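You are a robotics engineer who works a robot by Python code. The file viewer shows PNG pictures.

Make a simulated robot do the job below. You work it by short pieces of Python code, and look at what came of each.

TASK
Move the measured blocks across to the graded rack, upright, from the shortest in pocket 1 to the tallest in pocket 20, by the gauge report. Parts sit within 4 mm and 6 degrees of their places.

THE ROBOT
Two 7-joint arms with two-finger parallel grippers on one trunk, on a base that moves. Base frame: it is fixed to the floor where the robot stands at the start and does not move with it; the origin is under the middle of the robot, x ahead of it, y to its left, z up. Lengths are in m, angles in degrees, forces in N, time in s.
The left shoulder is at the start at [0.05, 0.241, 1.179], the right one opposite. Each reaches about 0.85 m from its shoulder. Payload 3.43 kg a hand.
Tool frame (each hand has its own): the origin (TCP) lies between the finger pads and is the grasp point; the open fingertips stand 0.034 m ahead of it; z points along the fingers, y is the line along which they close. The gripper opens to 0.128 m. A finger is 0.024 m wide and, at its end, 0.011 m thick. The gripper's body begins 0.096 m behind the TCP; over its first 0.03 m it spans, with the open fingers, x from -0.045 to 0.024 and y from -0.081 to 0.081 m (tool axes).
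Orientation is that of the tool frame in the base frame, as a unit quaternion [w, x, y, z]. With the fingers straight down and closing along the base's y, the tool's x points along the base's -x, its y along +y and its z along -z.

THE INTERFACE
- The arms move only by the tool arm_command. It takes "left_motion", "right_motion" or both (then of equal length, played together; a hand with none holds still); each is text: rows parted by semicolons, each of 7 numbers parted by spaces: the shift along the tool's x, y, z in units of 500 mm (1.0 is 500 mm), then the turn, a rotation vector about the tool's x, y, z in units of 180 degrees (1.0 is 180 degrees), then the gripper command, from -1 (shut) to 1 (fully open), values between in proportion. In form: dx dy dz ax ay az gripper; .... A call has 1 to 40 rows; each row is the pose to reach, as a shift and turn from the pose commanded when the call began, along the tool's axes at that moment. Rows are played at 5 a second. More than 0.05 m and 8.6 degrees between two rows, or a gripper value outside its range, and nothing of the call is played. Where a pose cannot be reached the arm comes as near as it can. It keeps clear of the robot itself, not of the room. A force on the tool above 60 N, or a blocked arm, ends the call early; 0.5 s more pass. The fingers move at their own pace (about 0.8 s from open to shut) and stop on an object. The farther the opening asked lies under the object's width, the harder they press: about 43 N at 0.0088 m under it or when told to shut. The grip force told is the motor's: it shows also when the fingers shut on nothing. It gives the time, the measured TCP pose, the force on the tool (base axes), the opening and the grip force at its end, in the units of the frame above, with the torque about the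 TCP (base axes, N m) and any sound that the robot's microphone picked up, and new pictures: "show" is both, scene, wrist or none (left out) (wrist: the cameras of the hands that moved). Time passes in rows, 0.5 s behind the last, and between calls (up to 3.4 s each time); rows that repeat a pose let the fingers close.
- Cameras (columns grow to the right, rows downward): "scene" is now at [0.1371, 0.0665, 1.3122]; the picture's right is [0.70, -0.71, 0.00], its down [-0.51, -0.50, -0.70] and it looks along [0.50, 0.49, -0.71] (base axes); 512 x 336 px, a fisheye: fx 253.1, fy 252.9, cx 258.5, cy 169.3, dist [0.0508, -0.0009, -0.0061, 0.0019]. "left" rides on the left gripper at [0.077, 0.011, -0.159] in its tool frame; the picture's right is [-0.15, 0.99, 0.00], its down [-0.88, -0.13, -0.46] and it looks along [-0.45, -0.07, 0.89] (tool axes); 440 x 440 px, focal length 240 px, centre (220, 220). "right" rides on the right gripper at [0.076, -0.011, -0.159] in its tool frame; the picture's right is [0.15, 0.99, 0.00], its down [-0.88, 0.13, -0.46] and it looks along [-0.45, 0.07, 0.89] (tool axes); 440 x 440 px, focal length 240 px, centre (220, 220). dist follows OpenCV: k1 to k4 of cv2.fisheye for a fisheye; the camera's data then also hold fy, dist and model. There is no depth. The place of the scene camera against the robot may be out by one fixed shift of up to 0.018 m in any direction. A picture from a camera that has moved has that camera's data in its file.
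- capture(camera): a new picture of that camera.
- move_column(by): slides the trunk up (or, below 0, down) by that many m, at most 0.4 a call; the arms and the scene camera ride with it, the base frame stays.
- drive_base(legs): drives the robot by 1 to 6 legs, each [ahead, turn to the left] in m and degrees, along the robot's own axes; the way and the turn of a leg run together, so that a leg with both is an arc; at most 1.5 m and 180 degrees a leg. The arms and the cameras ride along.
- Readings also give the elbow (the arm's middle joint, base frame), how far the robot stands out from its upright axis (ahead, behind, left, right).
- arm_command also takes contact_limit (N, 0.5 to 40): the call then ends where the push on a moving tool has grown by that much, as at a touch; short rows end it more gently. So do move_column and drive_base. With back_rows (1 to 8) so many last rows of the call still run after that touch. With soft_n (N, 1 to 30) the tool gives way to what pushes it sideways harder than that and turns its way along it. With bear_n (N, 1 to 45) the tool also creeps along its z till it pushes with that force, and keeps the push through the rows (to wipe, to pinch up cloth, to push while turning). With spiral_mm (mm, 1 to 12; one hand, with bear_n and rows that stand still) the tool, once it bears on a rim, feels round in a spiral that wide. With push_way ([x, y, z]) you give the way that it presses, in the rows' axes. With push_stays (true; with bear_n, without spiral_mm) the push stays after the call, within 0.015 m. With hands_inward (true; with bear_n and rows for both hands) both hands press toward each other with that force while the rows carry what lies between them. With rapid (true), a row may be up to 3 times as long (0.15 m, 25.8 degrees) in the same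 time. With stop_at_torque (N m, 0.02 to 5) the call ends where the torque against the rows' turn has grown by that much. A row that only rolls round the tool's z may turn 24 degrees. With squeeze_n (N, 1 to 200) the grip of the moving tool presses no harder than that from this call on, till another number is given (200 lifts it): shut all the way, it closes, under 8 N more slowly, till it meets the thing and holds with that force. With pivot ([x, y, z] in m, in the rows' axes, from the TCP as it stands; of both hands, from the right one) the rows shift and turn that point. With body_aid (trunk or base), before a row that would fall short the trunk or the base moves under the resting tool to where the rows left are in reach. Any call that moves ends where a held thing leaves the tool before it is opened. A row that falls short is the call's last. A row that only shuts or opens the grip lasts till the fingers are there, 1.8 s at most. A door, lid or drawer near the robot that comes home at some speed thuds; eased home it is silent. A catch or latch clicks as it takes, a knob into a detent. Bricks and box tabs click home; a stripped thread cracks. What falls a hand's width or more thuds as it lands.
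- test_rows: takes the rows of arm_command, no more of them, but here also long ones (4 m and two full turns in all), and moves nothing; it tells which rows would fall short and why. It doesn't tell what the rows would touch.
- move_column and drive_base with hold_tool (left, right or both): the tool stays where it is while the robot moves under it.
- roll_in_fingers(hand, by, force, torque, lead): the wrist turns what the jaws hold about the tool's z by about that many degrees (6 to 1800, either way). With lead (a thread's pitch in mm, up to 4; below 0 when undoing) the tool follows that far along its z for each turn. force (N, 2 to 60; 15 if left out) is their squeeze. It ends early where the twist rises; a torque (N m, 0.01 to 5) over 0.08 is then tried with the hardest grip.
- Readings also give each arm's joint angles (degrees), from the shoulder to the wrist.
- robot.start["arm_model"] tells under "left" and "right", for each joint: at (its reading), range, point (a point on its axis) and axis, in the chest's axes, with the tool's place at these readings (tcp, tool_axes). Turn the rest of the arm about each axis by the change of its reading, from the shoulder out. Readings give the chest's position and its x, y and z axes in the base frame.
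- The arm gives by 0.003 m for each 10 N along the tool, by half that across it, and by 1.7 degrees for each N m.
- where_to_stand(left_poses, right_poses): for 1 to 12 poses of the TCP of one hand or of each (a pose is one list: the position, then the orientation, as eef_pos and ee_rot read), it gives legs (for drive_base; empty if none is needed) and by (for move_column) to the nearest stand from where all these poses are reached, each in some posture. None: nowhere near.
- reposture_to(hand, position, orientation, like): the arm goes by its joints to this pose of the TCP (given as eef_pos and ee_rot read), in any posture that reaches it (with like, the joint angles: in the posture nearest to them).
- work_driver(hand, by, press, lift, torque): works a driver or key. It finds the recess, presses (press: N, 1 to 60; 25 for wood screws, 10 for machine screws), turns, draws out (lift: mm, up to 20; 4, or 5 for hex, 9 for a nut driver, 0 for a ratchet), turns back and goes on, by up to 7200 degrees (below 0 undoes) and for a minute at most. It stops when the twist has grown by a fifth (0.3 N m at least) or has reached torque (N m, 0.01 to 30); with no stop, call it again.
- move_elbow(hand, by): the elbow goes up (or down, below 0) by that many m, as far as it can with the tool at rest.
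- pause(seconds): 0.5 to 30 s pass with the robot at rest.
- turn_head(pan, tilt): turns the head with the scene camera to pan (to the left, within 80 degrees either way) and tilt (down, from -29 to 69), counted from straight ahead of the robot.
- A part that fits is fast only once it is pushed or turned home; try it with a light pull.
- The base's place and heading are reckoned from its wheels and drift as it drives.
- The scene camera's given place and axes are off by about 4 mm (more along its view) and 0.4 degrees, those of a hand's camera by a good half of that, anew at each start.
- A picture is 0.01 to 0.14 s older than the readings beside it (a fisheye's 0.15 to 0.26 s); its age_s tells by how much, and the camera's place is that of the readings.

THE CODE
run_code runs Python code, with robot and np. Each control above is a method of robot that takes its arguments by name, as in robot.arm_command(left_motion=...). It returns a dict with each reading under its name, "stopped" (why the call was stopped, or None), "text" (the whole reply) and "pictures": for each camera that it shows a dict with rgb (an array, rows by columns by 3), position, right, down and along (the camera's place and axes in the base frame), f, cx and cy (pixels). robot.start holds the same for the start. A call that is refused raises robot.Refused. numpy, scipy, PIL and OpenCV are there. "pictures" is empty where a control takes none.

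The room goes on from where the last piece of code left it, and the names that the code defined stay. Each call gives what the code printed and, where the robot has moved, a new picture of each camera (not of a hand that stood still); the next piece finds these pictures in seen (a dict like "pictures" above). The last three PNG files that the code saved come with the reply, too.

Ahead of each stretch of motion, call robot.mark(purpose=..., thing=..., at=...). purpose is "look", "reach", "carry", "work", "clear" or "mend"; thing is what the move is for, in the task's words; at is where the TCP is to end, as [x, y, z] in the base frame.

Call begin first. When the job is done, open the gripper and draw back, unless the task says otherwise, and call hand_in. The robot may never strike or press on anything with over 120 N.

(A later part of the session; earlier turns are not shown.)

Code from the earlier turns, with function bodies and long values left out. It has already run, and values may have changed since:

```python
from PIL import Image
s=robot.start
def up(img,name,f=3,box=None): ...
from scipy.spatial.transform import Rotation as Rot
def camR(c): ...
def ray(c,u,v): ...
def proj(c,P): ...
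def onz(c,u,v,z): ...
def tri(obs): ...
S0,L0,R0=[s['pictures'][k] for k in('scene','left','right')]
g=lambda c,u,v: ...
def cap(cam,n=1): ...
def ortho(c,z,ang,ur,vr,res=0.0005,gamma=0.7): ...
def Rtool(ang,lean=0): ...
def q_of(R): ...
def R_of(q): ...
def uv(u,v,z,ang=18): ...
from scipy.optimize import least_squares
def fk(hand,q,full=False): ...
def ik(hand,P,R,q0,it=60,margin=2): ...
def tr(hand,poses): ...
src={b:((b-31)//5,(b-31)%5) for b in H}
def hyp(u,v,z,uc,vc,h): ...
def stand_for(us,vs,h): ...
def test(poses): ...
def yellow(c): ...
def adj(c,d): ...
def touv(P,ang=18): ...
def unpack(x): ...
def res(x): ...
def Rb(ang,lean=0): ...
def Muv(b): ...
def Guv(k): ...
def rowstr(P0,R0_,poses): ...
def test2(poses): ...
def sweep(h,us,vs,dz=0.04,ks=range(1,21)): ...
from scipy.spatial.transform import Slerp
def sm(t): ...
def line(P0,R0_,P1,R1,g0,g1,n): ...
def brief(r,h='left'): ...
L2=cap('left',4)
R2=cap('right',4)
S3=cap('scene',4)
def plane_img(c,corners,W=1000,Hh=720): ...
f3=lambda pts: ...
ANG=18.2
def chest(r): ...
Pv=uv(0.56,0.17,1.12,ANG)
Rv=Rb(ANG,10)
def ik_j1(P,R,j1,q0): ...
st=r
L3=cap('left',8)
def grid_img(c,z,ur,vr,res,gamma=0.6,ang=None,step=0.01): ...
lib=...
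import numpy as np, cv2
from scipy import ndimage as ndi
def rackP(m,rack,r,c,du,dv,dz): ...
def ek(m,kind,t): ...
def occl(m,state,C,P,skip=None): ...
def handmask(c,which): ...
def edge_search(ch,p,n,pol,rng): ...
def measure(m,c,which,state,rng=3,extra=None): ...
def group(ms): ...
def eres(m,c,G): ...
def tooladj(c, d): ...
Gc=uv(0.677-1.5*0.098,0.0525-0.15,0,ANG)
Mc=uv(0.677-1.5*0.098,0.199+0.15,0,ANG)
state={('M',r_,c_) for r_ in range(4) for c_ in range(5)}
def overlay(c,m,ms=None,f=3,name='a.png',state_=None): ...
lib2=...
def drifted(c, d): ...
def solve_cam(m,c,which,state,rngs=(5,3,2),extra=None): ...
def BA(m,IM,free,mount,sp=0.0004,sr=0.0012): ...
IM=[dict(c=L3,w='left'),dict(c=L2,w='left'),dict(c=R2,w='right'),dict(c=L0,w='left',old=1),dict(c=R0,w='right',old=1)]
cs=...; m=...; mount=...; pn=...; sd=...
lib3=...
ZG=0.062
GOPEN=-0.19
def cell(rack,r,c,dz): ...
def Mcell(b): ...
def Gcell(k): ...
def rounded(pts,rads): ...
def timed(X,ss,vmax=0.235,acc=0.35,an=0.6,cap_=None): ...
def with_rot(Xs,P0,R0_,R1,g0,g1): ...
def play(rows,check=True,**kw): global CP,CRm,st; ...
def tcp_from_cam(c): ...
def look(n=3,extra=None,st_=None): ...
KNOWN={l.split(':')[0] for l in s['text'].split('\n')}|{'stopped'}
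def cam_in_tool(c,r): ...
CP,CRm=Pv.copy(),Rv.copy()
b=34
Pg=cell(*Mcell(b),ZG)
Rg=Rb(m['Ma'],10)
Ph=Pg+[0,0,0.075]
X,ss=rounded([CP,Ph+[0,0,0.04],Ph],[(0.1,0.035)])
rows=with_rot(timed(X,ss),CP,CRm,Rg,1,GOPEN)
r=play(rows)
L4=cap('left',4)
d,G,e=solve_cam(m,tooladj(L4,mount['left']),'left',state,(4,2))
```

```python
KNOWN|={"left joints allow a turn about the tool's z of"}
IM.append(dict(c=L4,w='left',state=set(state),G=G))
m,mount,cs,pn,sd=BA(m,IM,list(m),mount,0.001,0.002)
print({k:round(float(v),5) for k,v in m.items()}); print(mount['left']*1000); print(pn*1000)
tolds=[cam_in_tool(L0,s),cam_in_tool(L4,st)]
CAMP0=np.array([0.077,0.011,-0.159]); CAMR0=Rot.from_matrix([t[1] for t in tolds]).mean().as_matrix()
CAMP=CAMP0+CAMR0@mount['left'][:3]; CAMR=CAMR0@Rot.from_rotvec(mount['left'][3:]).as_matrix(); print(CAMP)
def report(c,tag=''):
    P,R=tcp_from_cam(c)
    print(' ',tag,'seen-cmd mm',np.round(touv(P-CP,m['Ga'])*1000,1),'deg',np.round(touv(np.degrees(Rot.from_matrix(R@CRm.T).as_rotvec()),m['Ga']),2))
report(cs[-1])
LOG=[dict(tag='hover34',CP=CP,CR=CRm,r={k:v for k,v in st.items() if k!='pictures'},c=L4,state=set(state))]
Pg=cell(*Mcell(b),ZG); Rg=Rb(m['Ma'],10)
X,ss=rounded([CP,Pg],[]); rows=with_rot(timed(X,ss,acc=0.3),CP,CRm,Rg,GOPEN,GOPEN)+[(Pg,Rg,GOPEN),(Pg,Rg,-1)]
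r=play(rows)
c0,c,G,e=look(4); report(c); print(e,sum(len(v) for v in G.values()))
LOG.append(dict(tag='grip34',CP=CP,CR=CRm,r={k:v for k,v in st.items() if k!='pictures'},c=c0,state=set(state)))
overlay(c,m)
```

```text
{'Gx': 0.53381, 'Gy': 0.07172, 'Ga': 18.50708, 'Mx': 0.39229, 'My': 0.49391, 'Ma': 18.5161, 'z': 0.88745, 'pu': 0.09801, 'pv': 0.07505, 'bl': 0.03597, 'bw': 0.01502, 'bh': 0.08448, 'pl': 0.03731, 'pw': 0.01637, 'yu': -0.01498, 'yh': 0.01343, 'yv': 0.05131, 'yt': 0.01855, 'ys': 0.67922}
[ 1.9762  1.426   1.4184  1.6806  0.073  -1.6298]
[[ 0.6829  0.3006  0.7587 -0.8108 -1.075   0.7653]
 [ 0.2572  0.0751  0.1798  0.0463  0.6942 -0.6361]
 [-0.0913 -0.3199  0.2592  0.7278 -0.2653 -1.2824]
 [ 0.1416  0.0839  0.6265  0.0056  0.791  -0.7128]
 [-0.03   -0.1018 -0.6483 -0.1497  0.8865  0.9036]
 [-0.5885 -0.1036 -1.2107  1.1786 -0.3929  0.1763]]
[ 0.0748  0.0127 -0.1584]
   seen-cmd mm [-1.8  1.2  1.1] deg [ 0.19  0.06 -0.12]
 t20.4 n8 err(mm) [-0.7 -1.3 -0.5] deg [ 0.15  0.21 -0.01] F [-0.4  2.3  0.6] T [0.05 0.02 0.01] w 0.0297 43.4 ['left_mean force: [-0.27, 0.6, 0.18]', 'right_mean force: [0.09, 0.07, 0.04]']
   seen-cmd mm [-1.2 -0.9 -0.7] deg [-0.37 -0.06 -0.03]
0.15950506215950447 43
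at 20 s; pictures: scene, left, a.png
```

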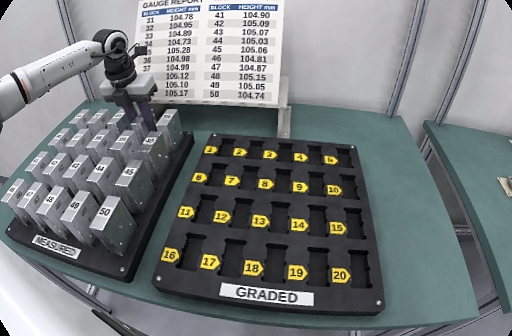

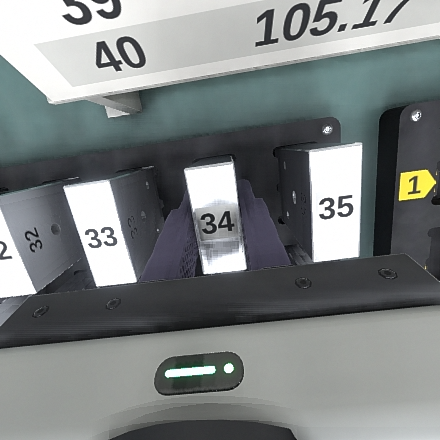

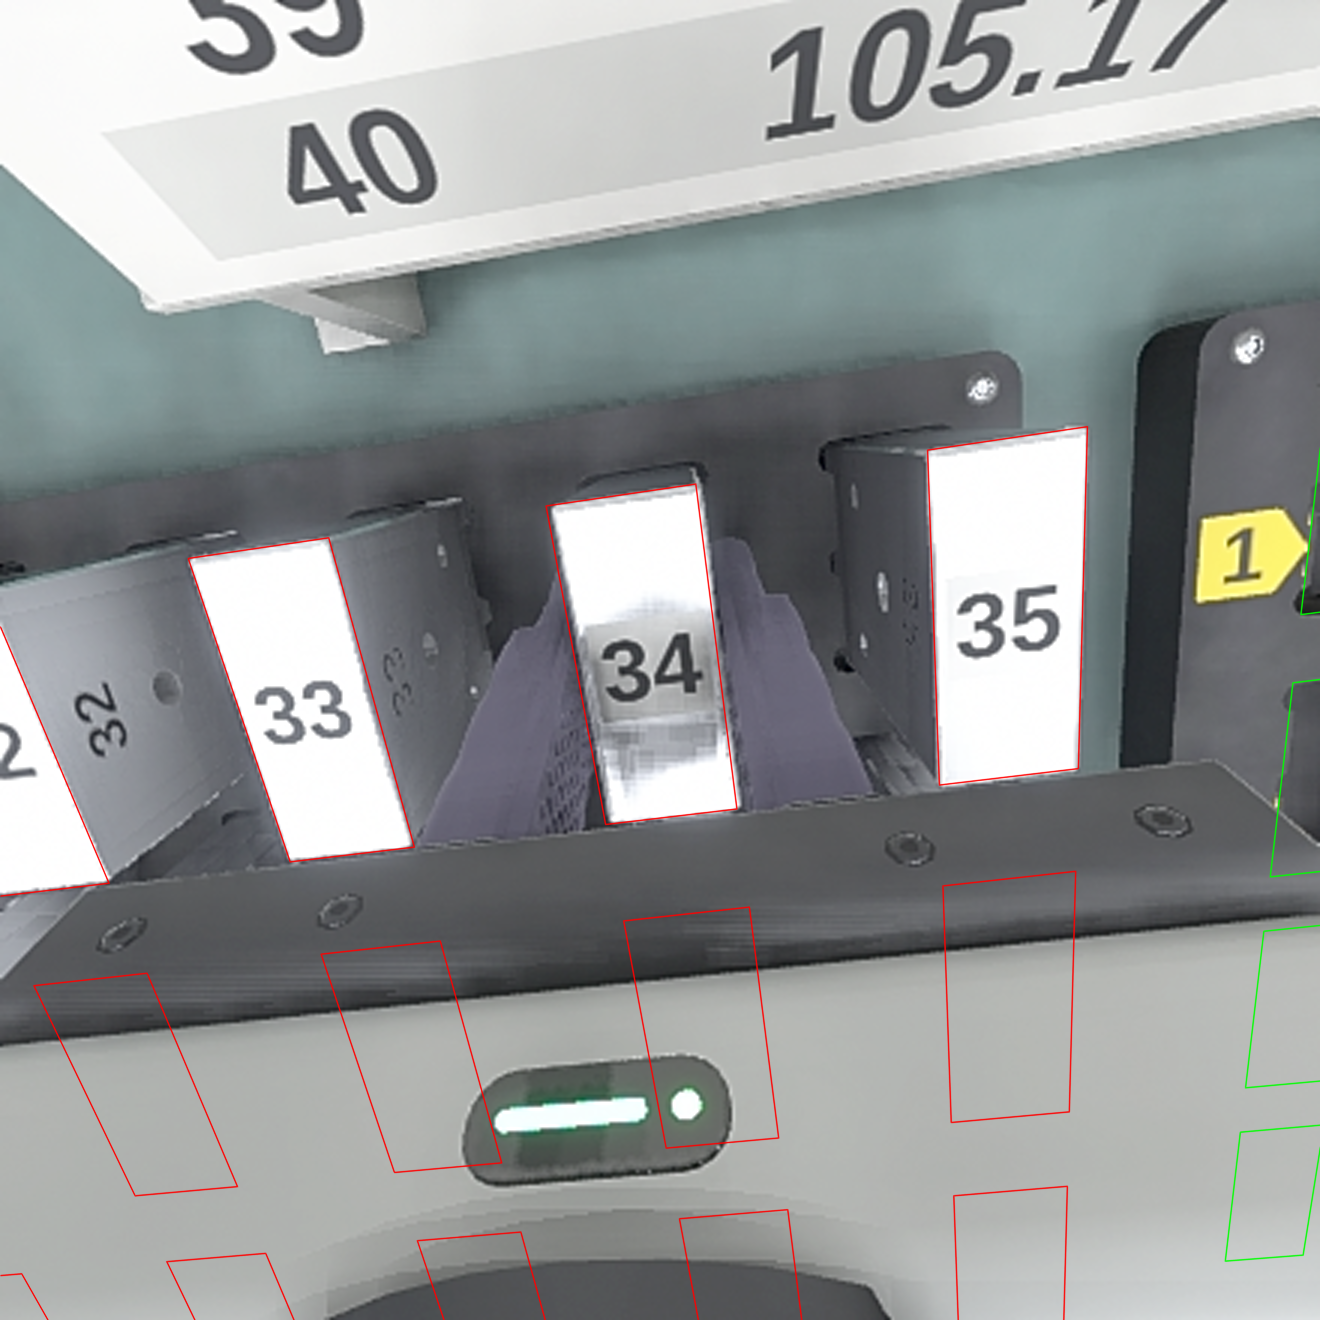

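```python
lib4=r'''
def Rz(a): return Rot.from_euler('z',a,degrees=True).as_matrix()
def clearance(Xs,hu,hv,dzb,st_,skip=()):
    # least gap between a box (half sizes hu,hv; underside dzb below the point) and standing blocks
    best=9
    for cl in st_:
        if cl in skip: continue
        d=(Xs-cell(*cl,m['bh']))@Rz(m['Ga'])
        g=np.stack([np.abs(d[:,0])-hu-0.036,np.abs(d[:,1])-hv-0.015,d[:,2]-dzb],1)
        best=min(best,np.where((g>0).any(1),np.linalg.norm(np.maximum(g,0),axis=1),g.max(1)).min())
    return best
def plan_carry(P0,P1,st_):
    zt=m['z']+ZG
    for lift in list(np.arange(0.075,0.17,0.005)):
        for ra,rb in ((0.045,0.045),(0.035,0.035),(0.025,0.025)):
            zc=zt+lift
            X,ss=rounded([P0,[P0[0],P0[1],zc],[P1[0],P1[1],zc],P1],[(ra,0.07),(0.07,min(rb,zc-P1[2]-0.012))])
            if clearance(X,0.036,0.015,ZG+0.0205,st_)>0.016 and clearance(X,0.024,0.036,0.04,st_)>0.012: return X,ss,lift
    raise RuntimeError('no path')
def carry_rows(P1,R1,st_):
    X,ss,lift=plan_carry(CP,P1,st_)
    Xs=timed(X,ss,acc=0.35,an=0.5,cap_=lambda s_:np.where(s_<0.025,0.08,1))
    return with_rot(Xs,CP,CRm,R1,-1,-1),lift
def held_edges(c,Pb,Rbk,rng=3):
    gray=c['rgb'].astype(float).mean(2); out=[]
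    yy=lambda p:p[:,1]<292-p[:,0]*(292-243)/440.+1.5
    for kind,t in (('bF',np.linspace(-1,1,7)),('bN',np.linspace(-1,1,7)),('bL',np.linspace(-1.1,1.1,14)),('bR',np.linspace(-1.1,1.1,14))):
        du,dv,dz,nn=ek(m,kind,t); Lp=np.stack([du,dv,0*du],1); p=proj(c,Pb+Lp@Rbk.T)
        d2=ek(m,kind,t+.01); tg=proj(c,Pb+np.stack([d2[0],d2[1],0*du],1)@Rbk.T)-p
        n=np.stack([-tg[:,1],tg[:,0]],1); n/=np.linalg.norm(n,axis=1)[:,None]
        po=proj(c,Pb+(Lp+[nn[0]*.001,nn[1]*.001,0])@Rbk.T)-p; n*=np.sign((n*po).sum(1))[:,None]
        off,g,ok=edge_search(gray,p,n,1,rng); ok&=(g>20)&yy(p)
        for i in np.nonzero(ok)[0]: out.append((*Lp[i],*(p[i]+off[i]*n[i]),*n[i]))
    return np.array(out)
def fit_held(c,Pb,Rbk,sig=(0.003,0.003,0.0008,0.003,0.003,0.02)):
    d=np.zeros(6); f=lambda d:(Pb+Rbk@d[:3],Rbk@Rot.from_rotvec(d[3:]).as_matrix())
    for rng in (6,3,2):
        A=held_edges(c,*f(d),rng)
        def rs(d):
            P,R=f(d); return ((proj(c,P+A[:,:3]@R.T)-A[:,3:5])*A[:,5:7]).sum(1)
        d=least_squares(lambda d:np.r_[rs(d)/0.4,d/np.array(sig)],d,loss='cauchy',x_scale=0.001).x
    return (*f(d),d,np.median(np.abs(rs(d))),len(A))
def heldmask(c,Pb,Rbk):
    L=np.array([[a*0.038,b*0.017,z] for a in(-1,1) for b in(-1,1) for z in(0,-0.105)]+[[a*0.02,b*0.037,z] for a in(-1,1) for b in(-1,1) for z in(0.04,-0.06)])
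    p=proj(c,Pb+L@Rbk.T); mk=np.zeros(c['rgb'].shape[:2],np.uint8)
    cv2.fillConvexPoly(mk,cv2.convexHull(p[:8].astype(np.int32)),1)
    return ndi.binary_dilation(mk>0,iterations=4)
def to_cam(c,P,R): return camR(c).T@(P-c['position']),camR(c).T@R
def from_cam(c,P,R): return c['position']+camR(c)@P,camR(c)@R
def draw_held(c,Pb,Rbk,name='a.png',box=(130,110,310,290),f=6,cl=None):
    im=cv2.resize(((c['rgb']/255.)**0.6*255).astype(np.uint8),None,fx=f,fy=f,interpolation=cv2.INTER_CUBIC)
    sq=np.array([[1,1,0],[1,-1,0],[-1,-1,0],[-1,1,0]])
    for P,col in ((Pb+(sq*[.036,.015,0])@Rbk.T,(255,0,0)),(Pb+(sq*[.036,.015,0]-[0,0,.105])@Rbk.T,(0,100,255)))+(((cell(*cl,0)+(sq*[m['pl'],m['pw'],0])@Rz(m['Ga']).T,(0,255,0)),) if cl else ()):
        cv2.polylines(im,[(((proj(c,P)+.5)*f-.5)*16).astype(np.int32)],True,col,1,cv2.LINE_AA,4)
    Image.fromarray(im[box[1]*f:box[3]*f,box[0]*f:box[2]*f]).save(name)
'''
exec(lib4)
KNOWN|={'left_mean force','right_mean force'}
state.discard(Mcell(34))
Pb,Rbk=cell(*Mcell(34),m['bh']),Rz(m['Ma'])
c0,c,G,e=look(4,heldmask(c,Pb,Rbk)); report(c)
Pb,Rbk,d,e,n=fit_held(c,Pb,Rbk); print(d*1000,e,n)
HB=to_cam(c,Pb,Rbk); print('block top in tool',CAMP+CAMR@HB[0])
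k=1; P1=cell(*Gcell(k),ZG+0.0205+0.012); R1=Rb(m['Ga'],10)
rows,lift=carry_rows(P1,R1,state); print(lift,len(rows))
robot.mark(purpose='carry',thing='block 34 to pocket 1',at=list(cell(*Gcell(k),ZG)))
r=play(rows+[rows[-1]])
c0=cap('left',4); c=tooladj(c0,mount['left'])
c0,c,G,e=look(4,heldmask(c,*from_cam(c,*HB))); report(c); print(e,sum(len(v) for v in G.values()))
LOG.append(dict(tag='hoverG1',CP=CP,CR=CRm,r={k:v for k,v in st.items() if k!='pictures'},c=c0,state=set(state),HB=HB))
Pb,Rbk,d,e,n=fit_held(c,*from_cam(c,*HB)); print('slip',d*1000,e,n)
bot=Pb-Rbk[:,2]*0.105
print('bottom-pocket',touv(bot-cell(*Gcell(k),0),m['Ga'])*1000,'rot',np.degrees(Rot.from_matrix(Rz(m['Ga']).T@Rbk).as_rotvec()))
overlay(c,m,name='b.png'); draw_held(c,Pb,Rbk,cl=Gcell(k))
```

```text
seen-cmd mm [-1.2 -1.1 -0.9] deg [-0.02 -0.07 -0.04]
[-0.1537 -1.0786 -2.0943 -0.0437  0.474   1.6808] 0.17082624646276984 35
block top in tool [ 0.0048 -0.     -0.0207]
0.12500000000000006 14
 t24.3 n15 err(mm) [-1.   0.5  0.4] deg [ 0.05  0.23 -0.15] F [-0.2  0.5 -5.7] T [0.01 0.02 0.  ] w 0.0297 43.0 
   seen-cmd mm [-2.   0.5  0.7] deg [ 0.05  0.22 -0.06]
0.09689055005577825 115
slip [-0.0425 -0.0125 -1.4349 -0.0633 -0.4455  1.1334] 0.1852257953874493 35
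bottom-pocket [-1.411   0.6039 10.0102] rot [0.0668 0.2901 0.1428]
at 24 s; pictures: scene, left, b.png, a.png
```

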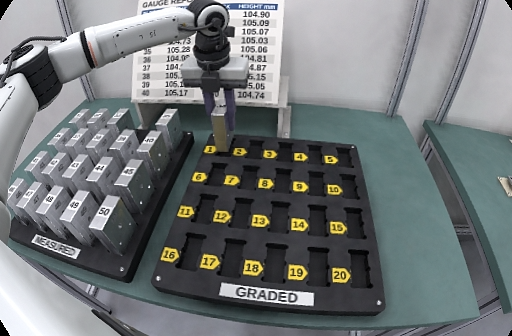

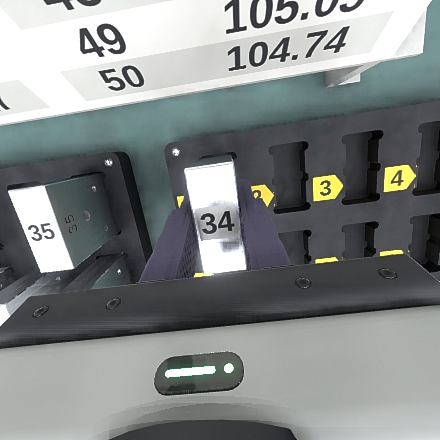

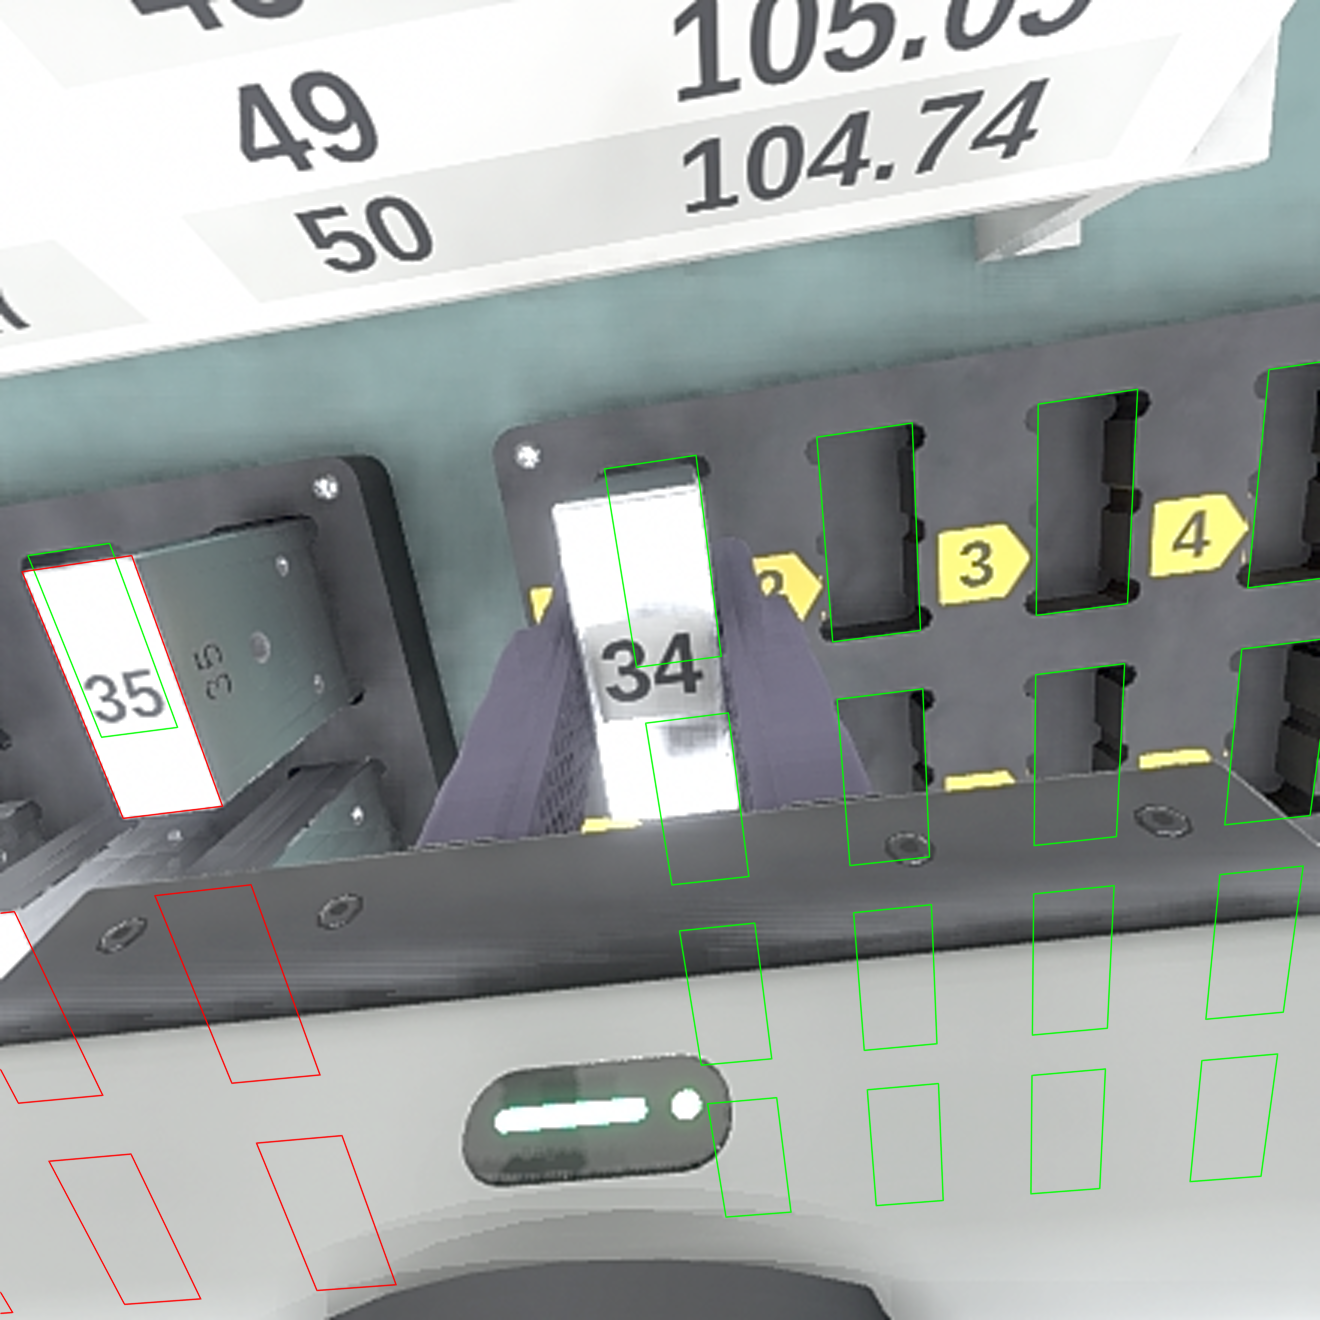

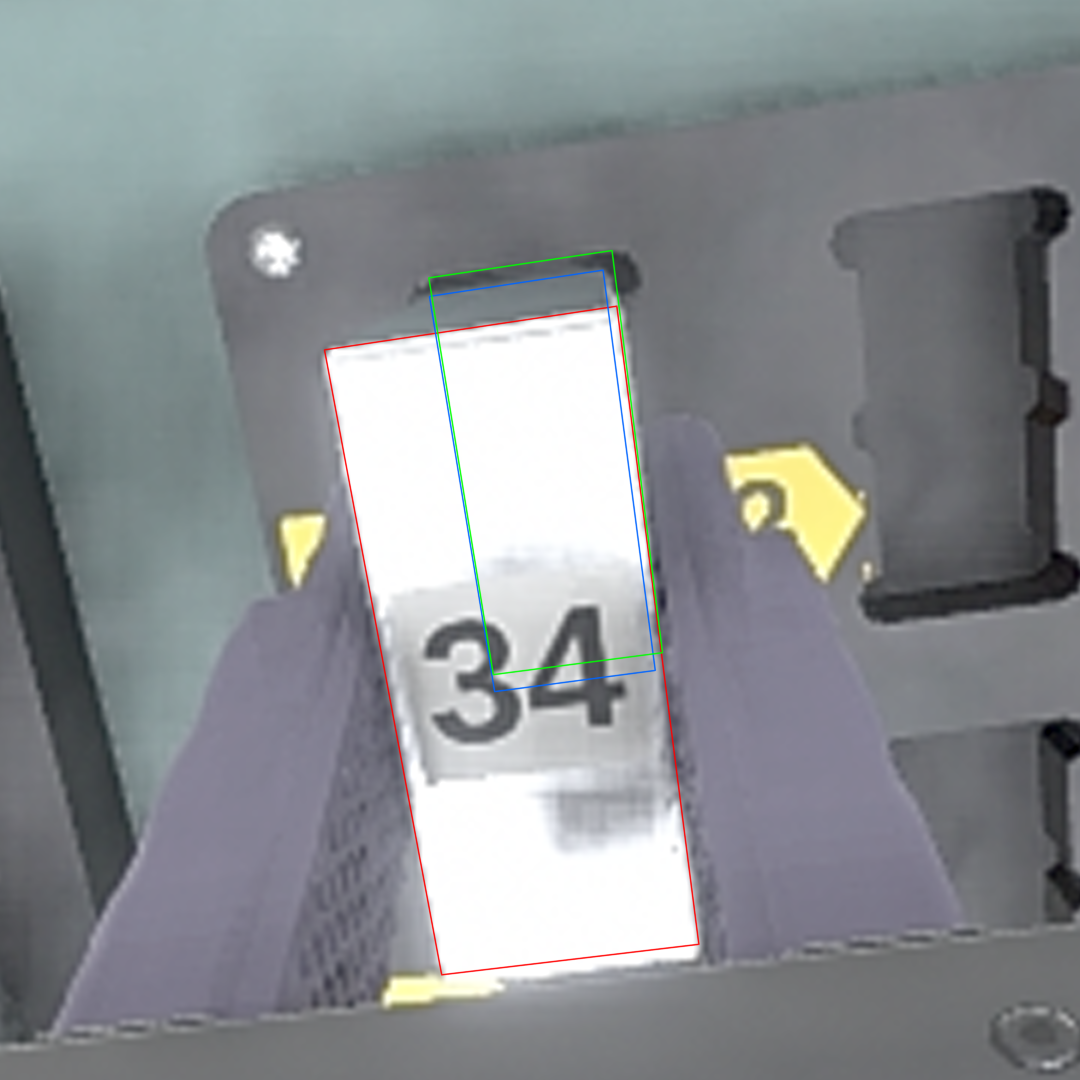

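```python
lib5=r'''
def fit_held(c,Pb,Rbk,sig=(0.003,0.003,0.0002,0.002,0.002,0.02,0.0005,0.0005)):
    d=np.zeros(8); f=lambda d:(Pb+Rbk@d[:3],Rbk@Rot.from_rotvec(d[3:6]).as_matrix())
    for rng in (6,3,2):
        A=held_edges(c,*f(d),rng)
        side=np.abs(np.abs(A[:,1])-m['bw'])<1e-6
        def rs(d):
            P,R=f(d); L=A[:,:3].copy(); L[side,1]+=np.sign(L[side,1])*d[6]; L[~side,0]+=np.sign(L[~side,0])*(d[6]+0*d[7])
            return ((proj(c,P+L@R.T)-A[:,3:5])*A[:,5:7]).sum(1)
        d=least_squares(lambda d:np.r_[rs(d)/0.5,d/np.array(sig)],d,loss='cauchy',x_scale=0.001).x
    return (*f(d),d,np.median(np.abs(rs(d))),len(A))
def log(tag,c0,**kw): LOG.append(dict(tag=tag,CP=CP.copy(),CR=CRm.copy(),r={k:v for k,v in st.items() if k!='pictures'},c=c0,state=set(state),**kw))
def insert_rows(Pb,Rbk,k,press=0.0007):
    # rigid correction that sets the block's foot over the pocket, then straight down
    bot=Pb-Rbk[:,2]*0.105; pk=cell(*Gcell(k),0); dR=Rz(m['Ga'])@Rbk.T
    R1=dR@CRm; P1=np.r_[pk[:2],bot[2]]+dR@(CP-bot)
    h=bot[2]-pk[2]; depth=0.105-m['bh']
    zs=[-max(h-0.003,0.001)*0.6,-max(h-0.003,0.001)]+list(-np.linspace(h+0.001,h+depth+press,5))
    return [(P1+[0,0,z],R1,-1) for z in zs]
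'''
exec(lib5)
# redo the in-hand pose with the height held
g0=LOG[1]; cg=tooladj(g0['c'],mount['left']); Pb,Rbk=cell(*Mcell(34),m['bh']),Rz(m['Ma'])
d,G,e=solve_cam(m,cg,'left',state,(3,2),heldmask(cg,Pb,Rbk)); cg=tooladj(cg,d)
Pb,Rbk,d,e,n=fit_held(cg,Pb,Rbk); print(d*1000,e,n); HB=to_cam(cg,Pb,Rbk)
Pb,Rbk,d,e,n=fit_held(c,*from_cam(c,*HB)); print('slip',d*1000,e,n)
bot=Pb-Rbk[:,2]*0.105
print('bottom-pocket',touv(bot-cell(*Gcell(k),0),m['Ga'])*1000,'rot',np.degrees(Rot.from_matrix(Rz(m['Ga']).T@Rbk).as_rotvec()))
rows=insert_rows(Pb,Rbk,k)
r=play(rows,contact_limit=10)
c0,c,G,e=look(4,heldmask(c,Pb,Rbk)); report(c); log('inG1',c0)
Pb,Rbk,d,e,n=fit_held(c,*from_cam(c,*HB)); print('slip',d*1000,e,n)
bot=Pb-Rbk[:,2]*0.105
print('bottom-pocket',touv(bot-cell(*Gcell(k),0),m['Ga'])*1000,'rot',np.degrees(Rot.from_matrix(Rz(m['Ga']).T@Rbk).as_rotvec()))
draw_held(c,Pb,Rbk,cl=Gcell(k))
```

```text
[ 0.1782 -1.3467 -0.0034 -0.0017  0.1113  1.015  -0.2085  0.    ] 0.13520213961618435 35
slip [ 0.2267 -0.1229 -0.0042 -0.0052 -0.1393  1.2007 -0.3956  0.    ] 0.23407160057590715 35
bottom-pocket [-0.6007  0.2353 13.6038] rot [0.0436 0.1906 0.1089]
 t26.1 n7 err(mm) [-0.4 -2.2  0.6] deg [-0.   -0.03  0.2 ] F [-0.5  1.1 -2.7] T [0.07 0.08 0.  ] w 0.0297 43.0 
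   seen-cmd mm [-0.8 -1.3  1.5] deg [ 0.16 -0.08 -0.03]
slip [ 0.2217 -0.1527 -0.0042 -0.0054 -0.1462  0.975  -0.3902  0.    ] 0.22749047827993596 35
bottom-pocket [  1.5858  -1.6668 -20.4698] rot [ 0.1115 -0.2964  0.0145]
at 26 s; pictures: scene, left, a.png
```

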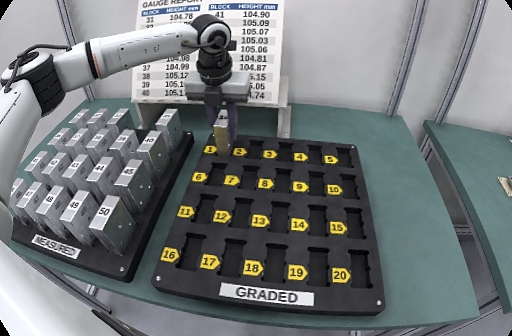

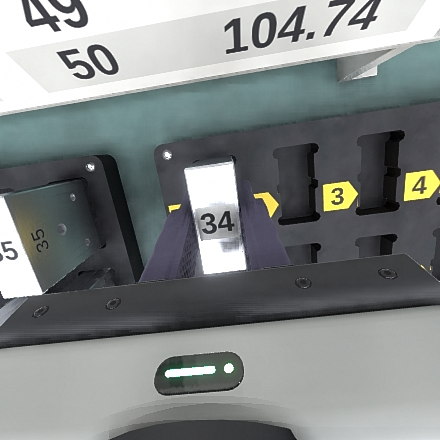

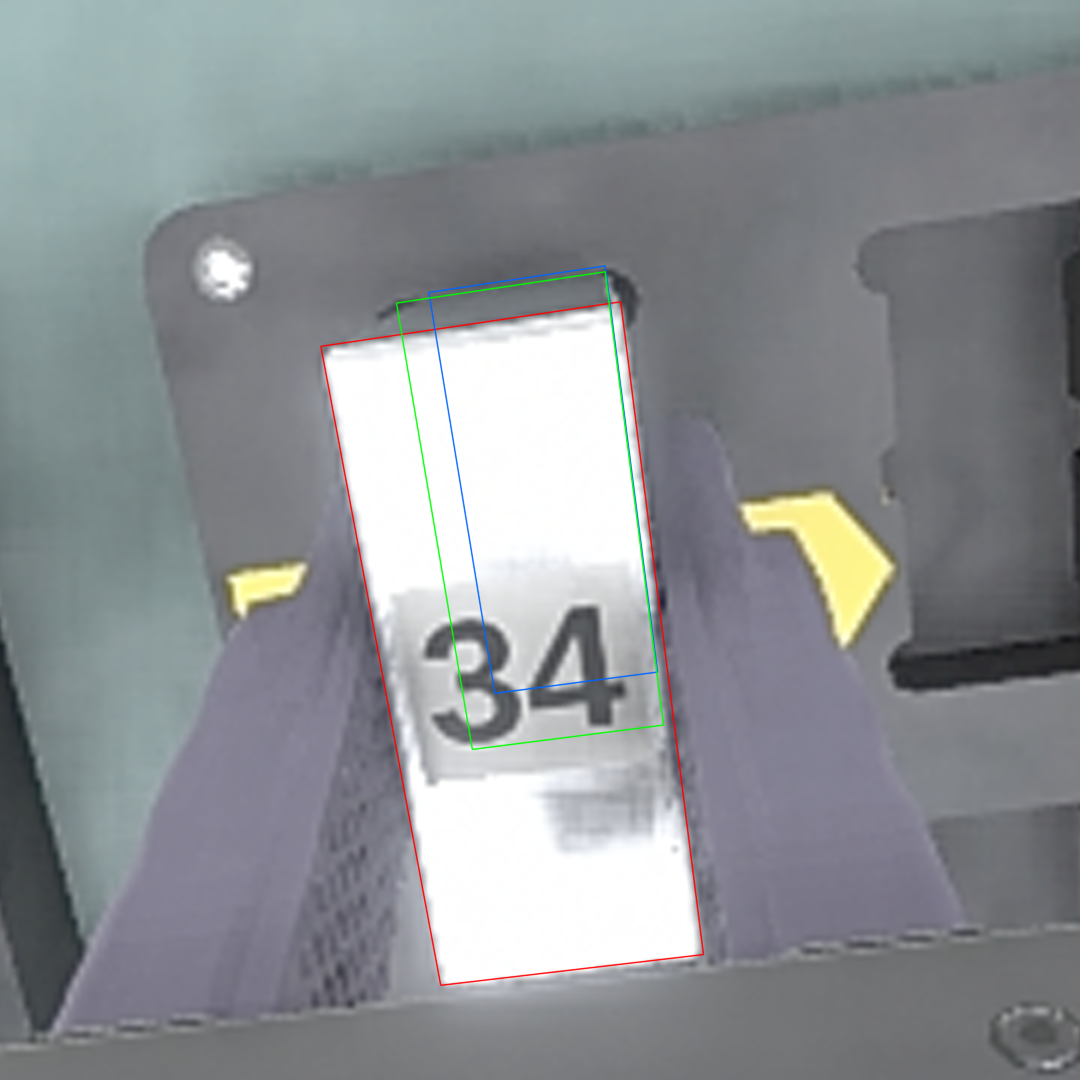

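```python
lib6=r'''
def release_and_reach(b,lean,placed=None,off=np.zeros(3),via=None):
    Pg=cell(*Mcell(b),ZG)+Rz(m['Ma'])@off; Rg=Rb(m['Ma'],lean); zc=m['z']+ZG+0.09
    pts=[CP,[CP[0],CP[1],zc]]+([[via[0],via[1],zc]] if via is not None else [])+[[Pg[0],Pg[1],zc],Pg]
    X,ss=rounded(pts,[(0.04,0.07)]+([(0.15,0.15)] if via is not None else [])+[(0.07,0.035)])
    Xs=timed(X,ss,acc=0.35,an=0.5); rows=with_rot(Xs,CP,CRm,Rg,GOPEN,GOPEN)
    i=int(np.argmax(Xs[:,2]>zc-0.045))
    return [(CP,CRm,GOPEN)]+rows+[(Pg,Rg,GOPEN),(Pg,Rg,-1)],Pg
def grip_look(b):
    global HB,c
    state.discard(Mcell(b))
    Pb,Rbk=cell(*Mcell(b),m['bh']),Rz(m['Ma'])
    c0=cap('left',4); cc=cam_from_cmd(c0)
    d,G,e=solve_cam2(cc,heldmask(cc,Pb,Rbk)); c=tooladj(cc,d); report(c,'grip')
    Pb,Rbk,d,e2,n=fit_held(c,Pb,Rbk); HB=to_cam(c,Pb,Rbk)
    Rt=CAMR@HB[1]; 
    print('   n',sum(len(v) for v in G.values()),round(e,2),'block in cell',np.round(d[:2]*1000,1),'in tool',np.round((CAMP+CAMR@HB[0])*1000,1),'y axis',np.round(Rt[:,1]*1000,1),round(e2,2),n)
    log('grip%d'%b,c0,HB=HB,cf=c); return Pb,Rbk
def cam_from_cmd(c0):
    # prior for the camera: mean of the told place and the commanded pose
    c1=tooladj(c0,mount['left']); P=CP+CRm@CAMP; R=CRm@CAMR
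    dr=Rot.from_matrix(R@camR(c1).T).as_rotvec()
    return adj(c1,np.r_[(P-c1['position'])*0.5,dr*0.5])
def solve_cam2(c,extra,rngs=(4,3,2)):
    d=np.zeros(6)
    for rng in rngs:
        G=group(measure(m,tooladj(c,d),'left',state,rng,extra))
        wts=np.concatenate([np.full(len(A),1/(1.2 if (k[0]=='G' and k[1][0]=='b') else 0.5 if k[1][0]=='b' else 0.35)) for k,A in G.items()])
        d=least_squares(lambda d:np.r_[eres(m,tooladj(c,d),G)*wts,d/np.r_[[.0012]*3,[.002]*3]],d,loss='cauchy',x_scale=0.001).x
    return d,G,np.median(np.abs(eres(m,tooladj(c,d),G)))
def held_look(k,tag):
    global c
    c0=cap('left',4); cc=cam_from_cmd(c0)
    d,G,e=solve_cam2(cc,heldmask(cc,*from_cam(cc,*HB))); c=tooladj(cc,d); report(c,tag)
    Pb,Rbk,d,e2,n=fit_held(c,*from_cam(c,*HB)); bot=Pb-Rbk[:,2]*0.105
    off=touv(bot-cell(*Gcell(k),0),m['Ga'])*1000
    print('   n',sum(len(v) for v in G.values()),round(e,2),'slip',np.round(d[:2]*1000,1),round(e2,2),'foot-pocket',np.round(off,1),'rot',np.round(np.degrees(Rot.from_matrix(Rz(m['Ga']).T@Rbk).as_rotvec()),2))
    log(tag+str(k),c0,HB=HB,cf=c,off=off); return Pb,Rbk,off
'''
exec(lib6)
b=50
rows,Pg=release_and_reach(b,0)
print(len(rows))
robot.mark(purpose='clear',thing='block 34 in pocket 1',at=list(CP))
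r=play(rows[:1]); state.add(Gcell(1))
robot.mark(purpose='reach',thing='block 50',at=list(Pg))
r=play(rows[1:]); print(r['left_joint angles'],r['chest position'])
Pb,Rbk=grip_look(b); overlay(c,m,name='b.png'); draw_held(c,Pb,Rbk)
for L in LOG: print(L['tag'],L['r']['left_joint angles'],L['r']['chest position'],L['r']['chest axes'][0])
```

```text
19
 t27.5 n1 err(mm) [-0.3 -1.3 -0.2] deg [ 0.11 -0.05  0.21] F [ 0.2 -0.2  0. ] T [ 0.01 -0.01  0.02] w 0.0518 0.0 
 t31.8 n18 err(mm) [1.9 0.7 0.7] deg [-0.09  0.13 -0.21] F [-0.3 -1.1  0.6] T [ 0.01 -0.03  0.  ] w 0.0299 42.8 
[101.1, 105.3, -96.4, 141.1, -88.3, 94.9, 54.6] [0.0562, -0.0785, 1.1738]
  grip seen-cmd mm [0.9 0.8 1.2] deg [-0.08 -0.02 -0.25]
   n 95 0.2 block in cell [0.7 0.1] in tool [ -0.2   0.7 -21.3] y axis [   5.9 -999.9   -1.5] 0.26 35
hover34 [101.4, 72.2, -90.3, 74.8, -93.2, 92.0, 20.8] [0.0584, -0.0788, 1.1787] [1.0, -0.0034, 0.0]
grip34 [97.0, 73.4, -98.2, 77.1, -91.7, 79.9, 22.6] [0.0577, -0.0784, 1.1738] [1.0, -0.0033, 0.0001]
hoverG1 [99.0, 50.4, -96.1, 82.1, -92.1, 85.4, 50.3] [0.0566, -0.0781, 1.1735] [1.0, -0.0034, -0.0005]
inG1 [95.4, 50.5, -96.9, 82.7, -94.3, 81.3, 51.4] [0.0565, -0.0781, 1.1735] [1.0, -0.0034, -0.0004]
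grip50 [101.1, 105.3, -96.4, 141.1, -88.3, 94.9, 54.6] [0.0562, -0.0785, 1.1738] [1.0, -0.0035, 0.0]
at 32 s; pictures: scene, left, b.png, a.png
```

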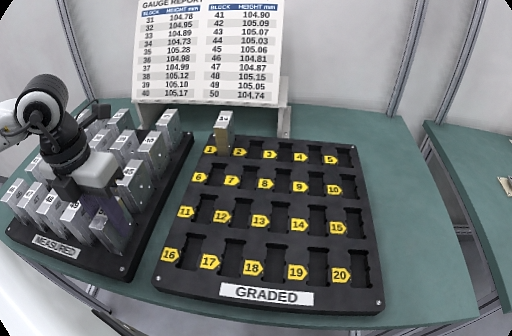

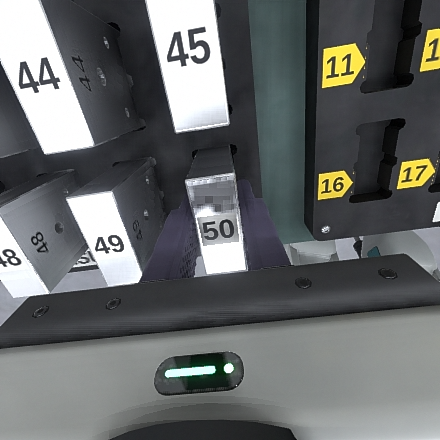

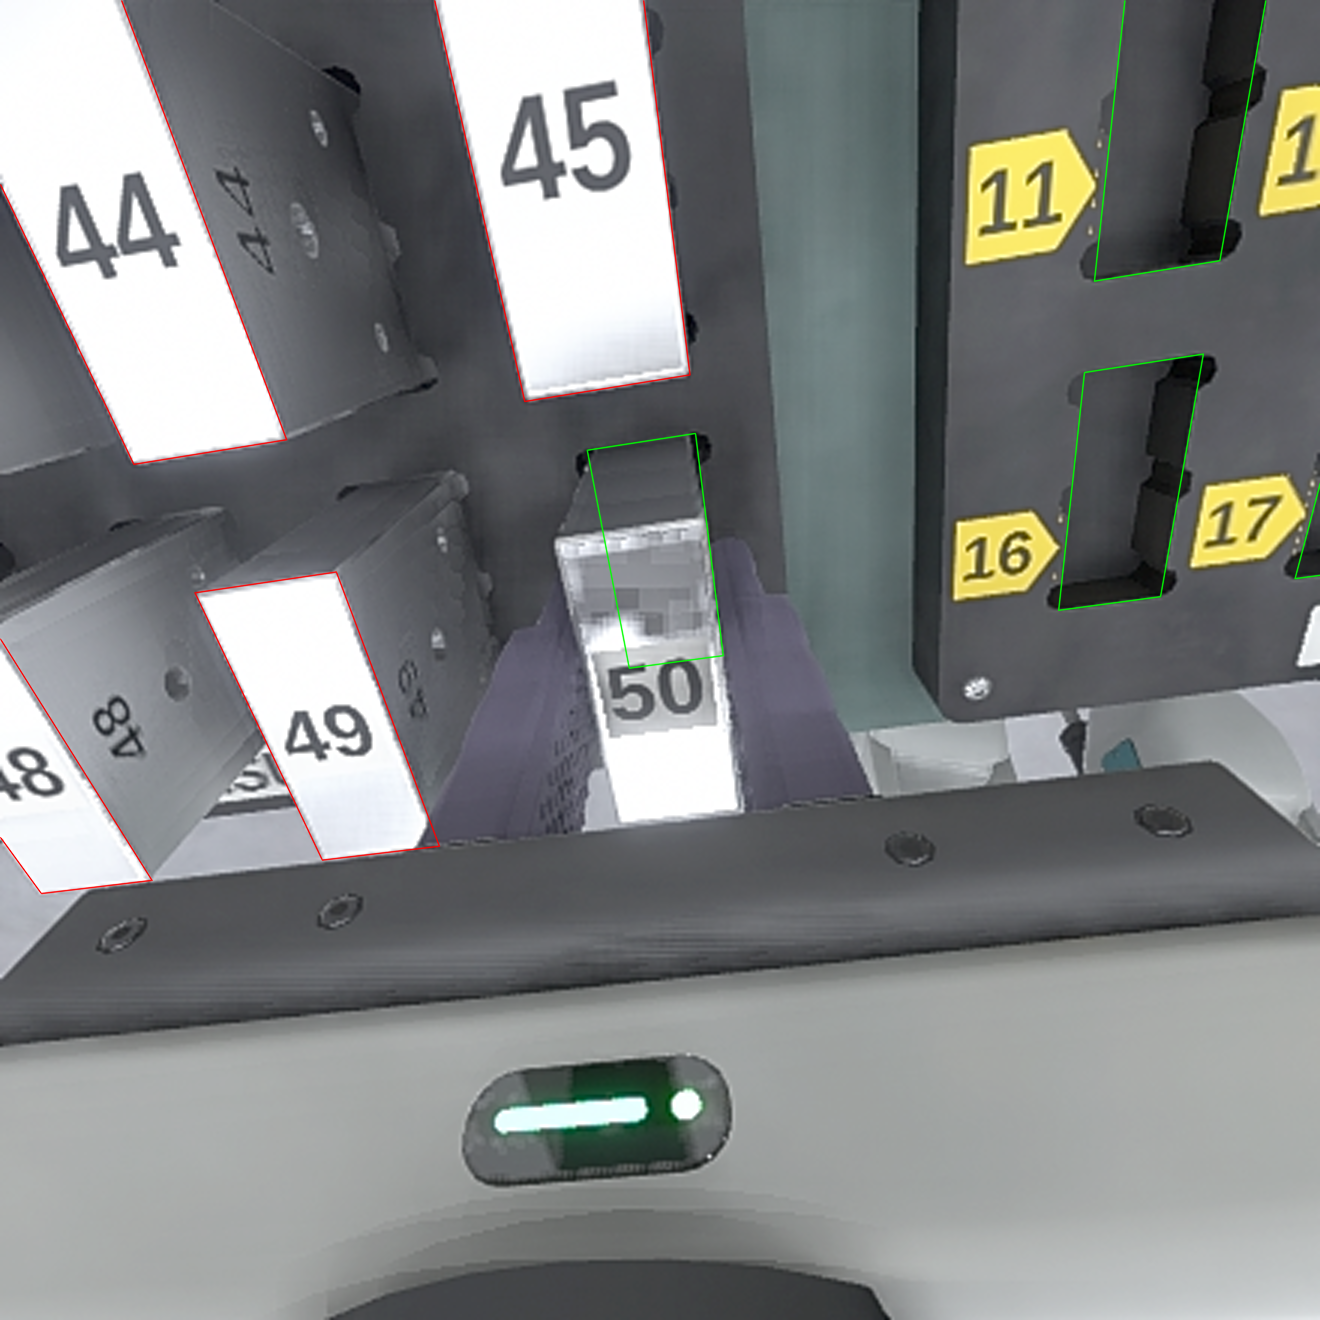

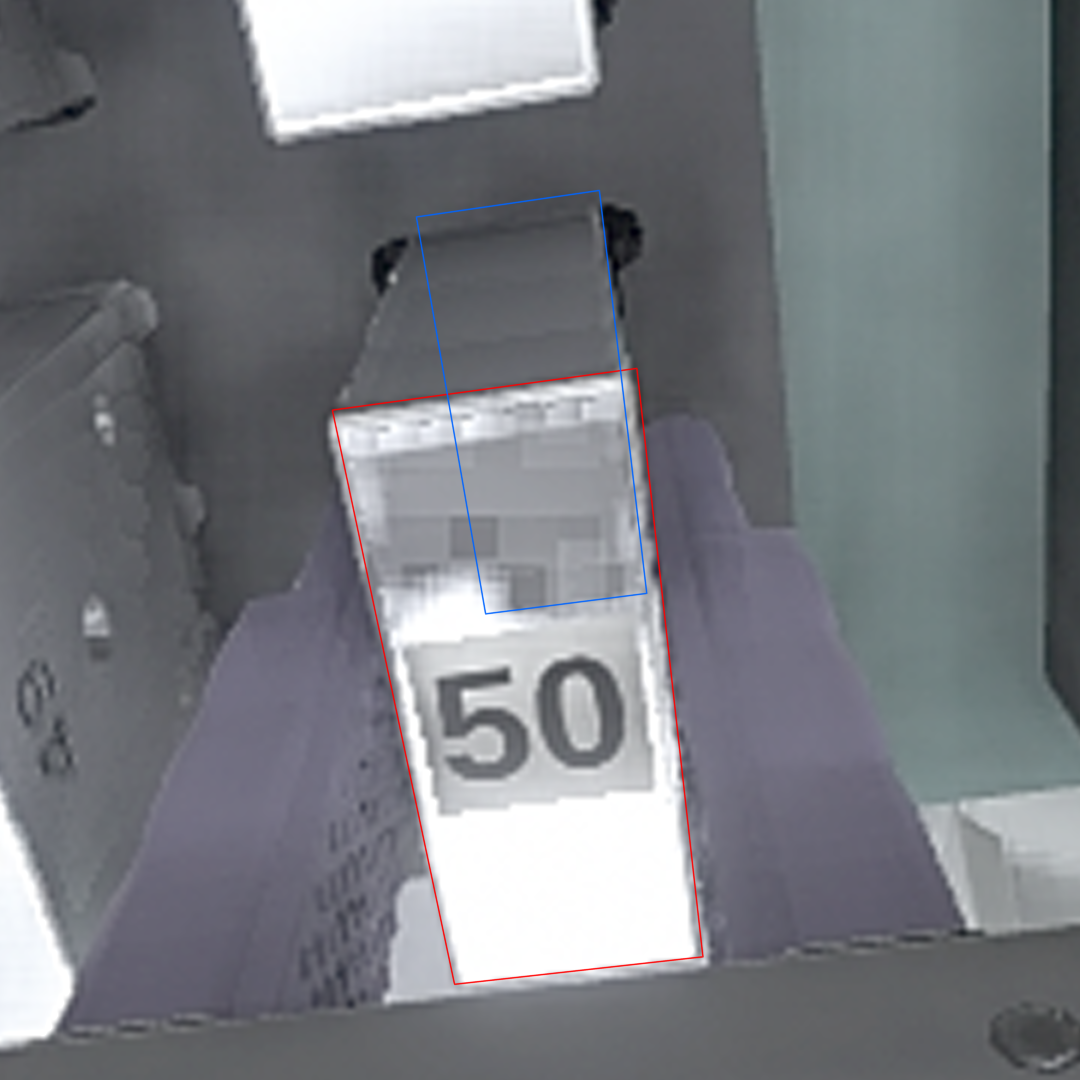

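```python
cL3,cL4=cs[0],cs[-1]
for nm,ob in (('lip',[g(cL3,113,104),g(cL4,347,350),g(cg,160,311)]),('40',[g(cL3,200,20),g(cL4,497,272),g(cg,362,162)]),('stripe40',[g(cL4,357,258),g(cg,104,133)]),('38',[g(cL4,415,88),g(adj(S3,np.array([-0.001,0.006,-0.0187,0,0,0])),439,232)])):
    P,e=tri(ob); print(nm,touv(P,m['Ga']),e)
Pt=cell(*Gcell(2),ZG); print('camera',touv(Pt+Rb(m['Ga'],0)@CAMP,m['Ga']))
```

```text
lip [0.7588 0.352  0.9662] [array([0.1, 0.2]), array([0.2, 0.3]), array([-0.4, -0.8])]
40 [0.7681 0.2991 0.9874] [array([ 0.1, -0.6]), array([-0.2, -0.3]), array([0. , 1.9])]
stripe40 [0.7728 0.3295 1.0009] [array([-0. ,  0.1]), array([ 0. , -0.2])]
38 [0.7904 0.2992 1.0326] [array([-0.7,  0.9]), array([ 0.2, -0.1])]
camera [ 0.7508 -0.0391  1.1078]
at 32 s; pictures: none, as the robot has not moved
```

```python
lib7=r'''
def grip_look(b):
    global HB,c
    state.discard(Mcell(b))
    Pb0,Rb0=cell(*Mcell(b),m['bh']),Rz(m['Ma'])
    c0=cap('left',4); cc=cam_from_cmd(c0)
    d,G,e=solve_cam2(cc,heldmask(cc,Pb0,Rb0)); c=tooladj(cc,d); report(c,'grip')
    Pb,Rbk,d,e2,n=fit_held(c,Pb0,Rb0); HBraw=to_cam(c,Pb,Rbk)
    Pb=Pb-Rb0[:,0]*d[0]*0.6; HB=to_cam(c,Pb,Rbk)
    Rt=CAMR@HB[1]
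    print('   n',sum(len(v) for v in G.values()),round(e,2),'block in cell',np.round(d[:2]*1000,1),'in tool',np.round((CAMP+CAMR@HB[0])*1000,1),'y axis',np.round(Rt[:,1]*1000,1),round(e2,2),n)
    log('grip%d'%b,c0,HB=HB,cf=c); return Pb,Rbk
def held_look(k,tag):
    global c
    c0=cap('left',4); cc=cam_from_cmd(c0)
    d,G,e=solve_cam2(cc,heldmask(cc,*from_cam(cc,*HB))); c=tooladj(cc,d); report(c,tag)
    Pb,Rbk=from_cam(c,*HB); P2,R2,d,e2,n=fit_held(c,Pb,Rbk)
    if np.abs(d[:2]).max()>0.0012: Pb,Rbk=P2,R2; print('   using refit')
    bot=Pb-Rbk[:,2]*0.105
    off=touv(bot-cell(*Gcell(k),0),m['Ga'])*1000
    print('   n',sum(len(v) for v in G.values()),round(e,2),'slip',np.round(d[:2]*1000,1),round(e2,2),'foot-pocket',np.round(off,1),'rot',np.round(np.degrees(Rot.from_matrix(Rz(m['Ga']).T@Rbk).as_rotvec()),2))
    log(tag+str(k),c0,HB=HB,cf=c,off=off); return Pb,Rbk,off
def hover_pose(k,h=0.006):
    # tool pose that holds the block upright with its foot h over the pocket
    Pt=CAMP+CAMR@HB[0]; Rt=CAMR@HB[1]
    R1=Rz(m['Ga'])@Rt.T; P1=cell(*Gcell(k),h+0.105)-R1@Pt
    return P1,R1
def do_carry(b,k):
    P1,R1=hover_pose(k); rows,lift=carry_rows(P1,R1,state)
    robot.mark(purpose='carry',thing='block %d to pocket %d'%(b,k),at=[float(a) for a in P1-[0,0,0.0265]])
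    r=play(rows+[rows[-1]]); print('   lift',round(lift,3),r['left_joint angles'])
    return r
'''
exec(lib7)
Pb,Rbk=grip_look(50)
k=2; r=do_carry(50,k)
Pb,Rbk,off=held_look(k,'hover'); draw_held(c,Pb,Rbk,cl=Gcell(k))
```

```text
grip seen-cmd mm [0.9 0.8 1.2] deg [-0.08 -0.02 -0.25]
   n 95 0.21 block in cell [0.8 0.1] in tool [ -0.6   0.7 -21.3] y axis [   6.2 -999.9   -1.4] 0.24 35
 t36.1 n20 err(mm) [-2.7 -0.6 -1.2] deg [0.08 0.01 0.03] F [ 0.3 -0.1 -6.1] T [-0.    0.02  0.05] w 0.0299 43.3 
   lift 0.125 [96.1, 34.1, -94.1, 63.4, -85.3, 91.6, 48.2]
  hover seen-cmd mm [-2.9 -0.3 -0.9] deg [ 0.1  -0.17 -0.08]
   n 139 0.13 slip [0.3 0.3] 0.21 foot-pocket [-2.7 -0.2  5.1] rot [ 0.1  -0.17 -0.08]
at 36 s; pictures: scene, left, a.png
```

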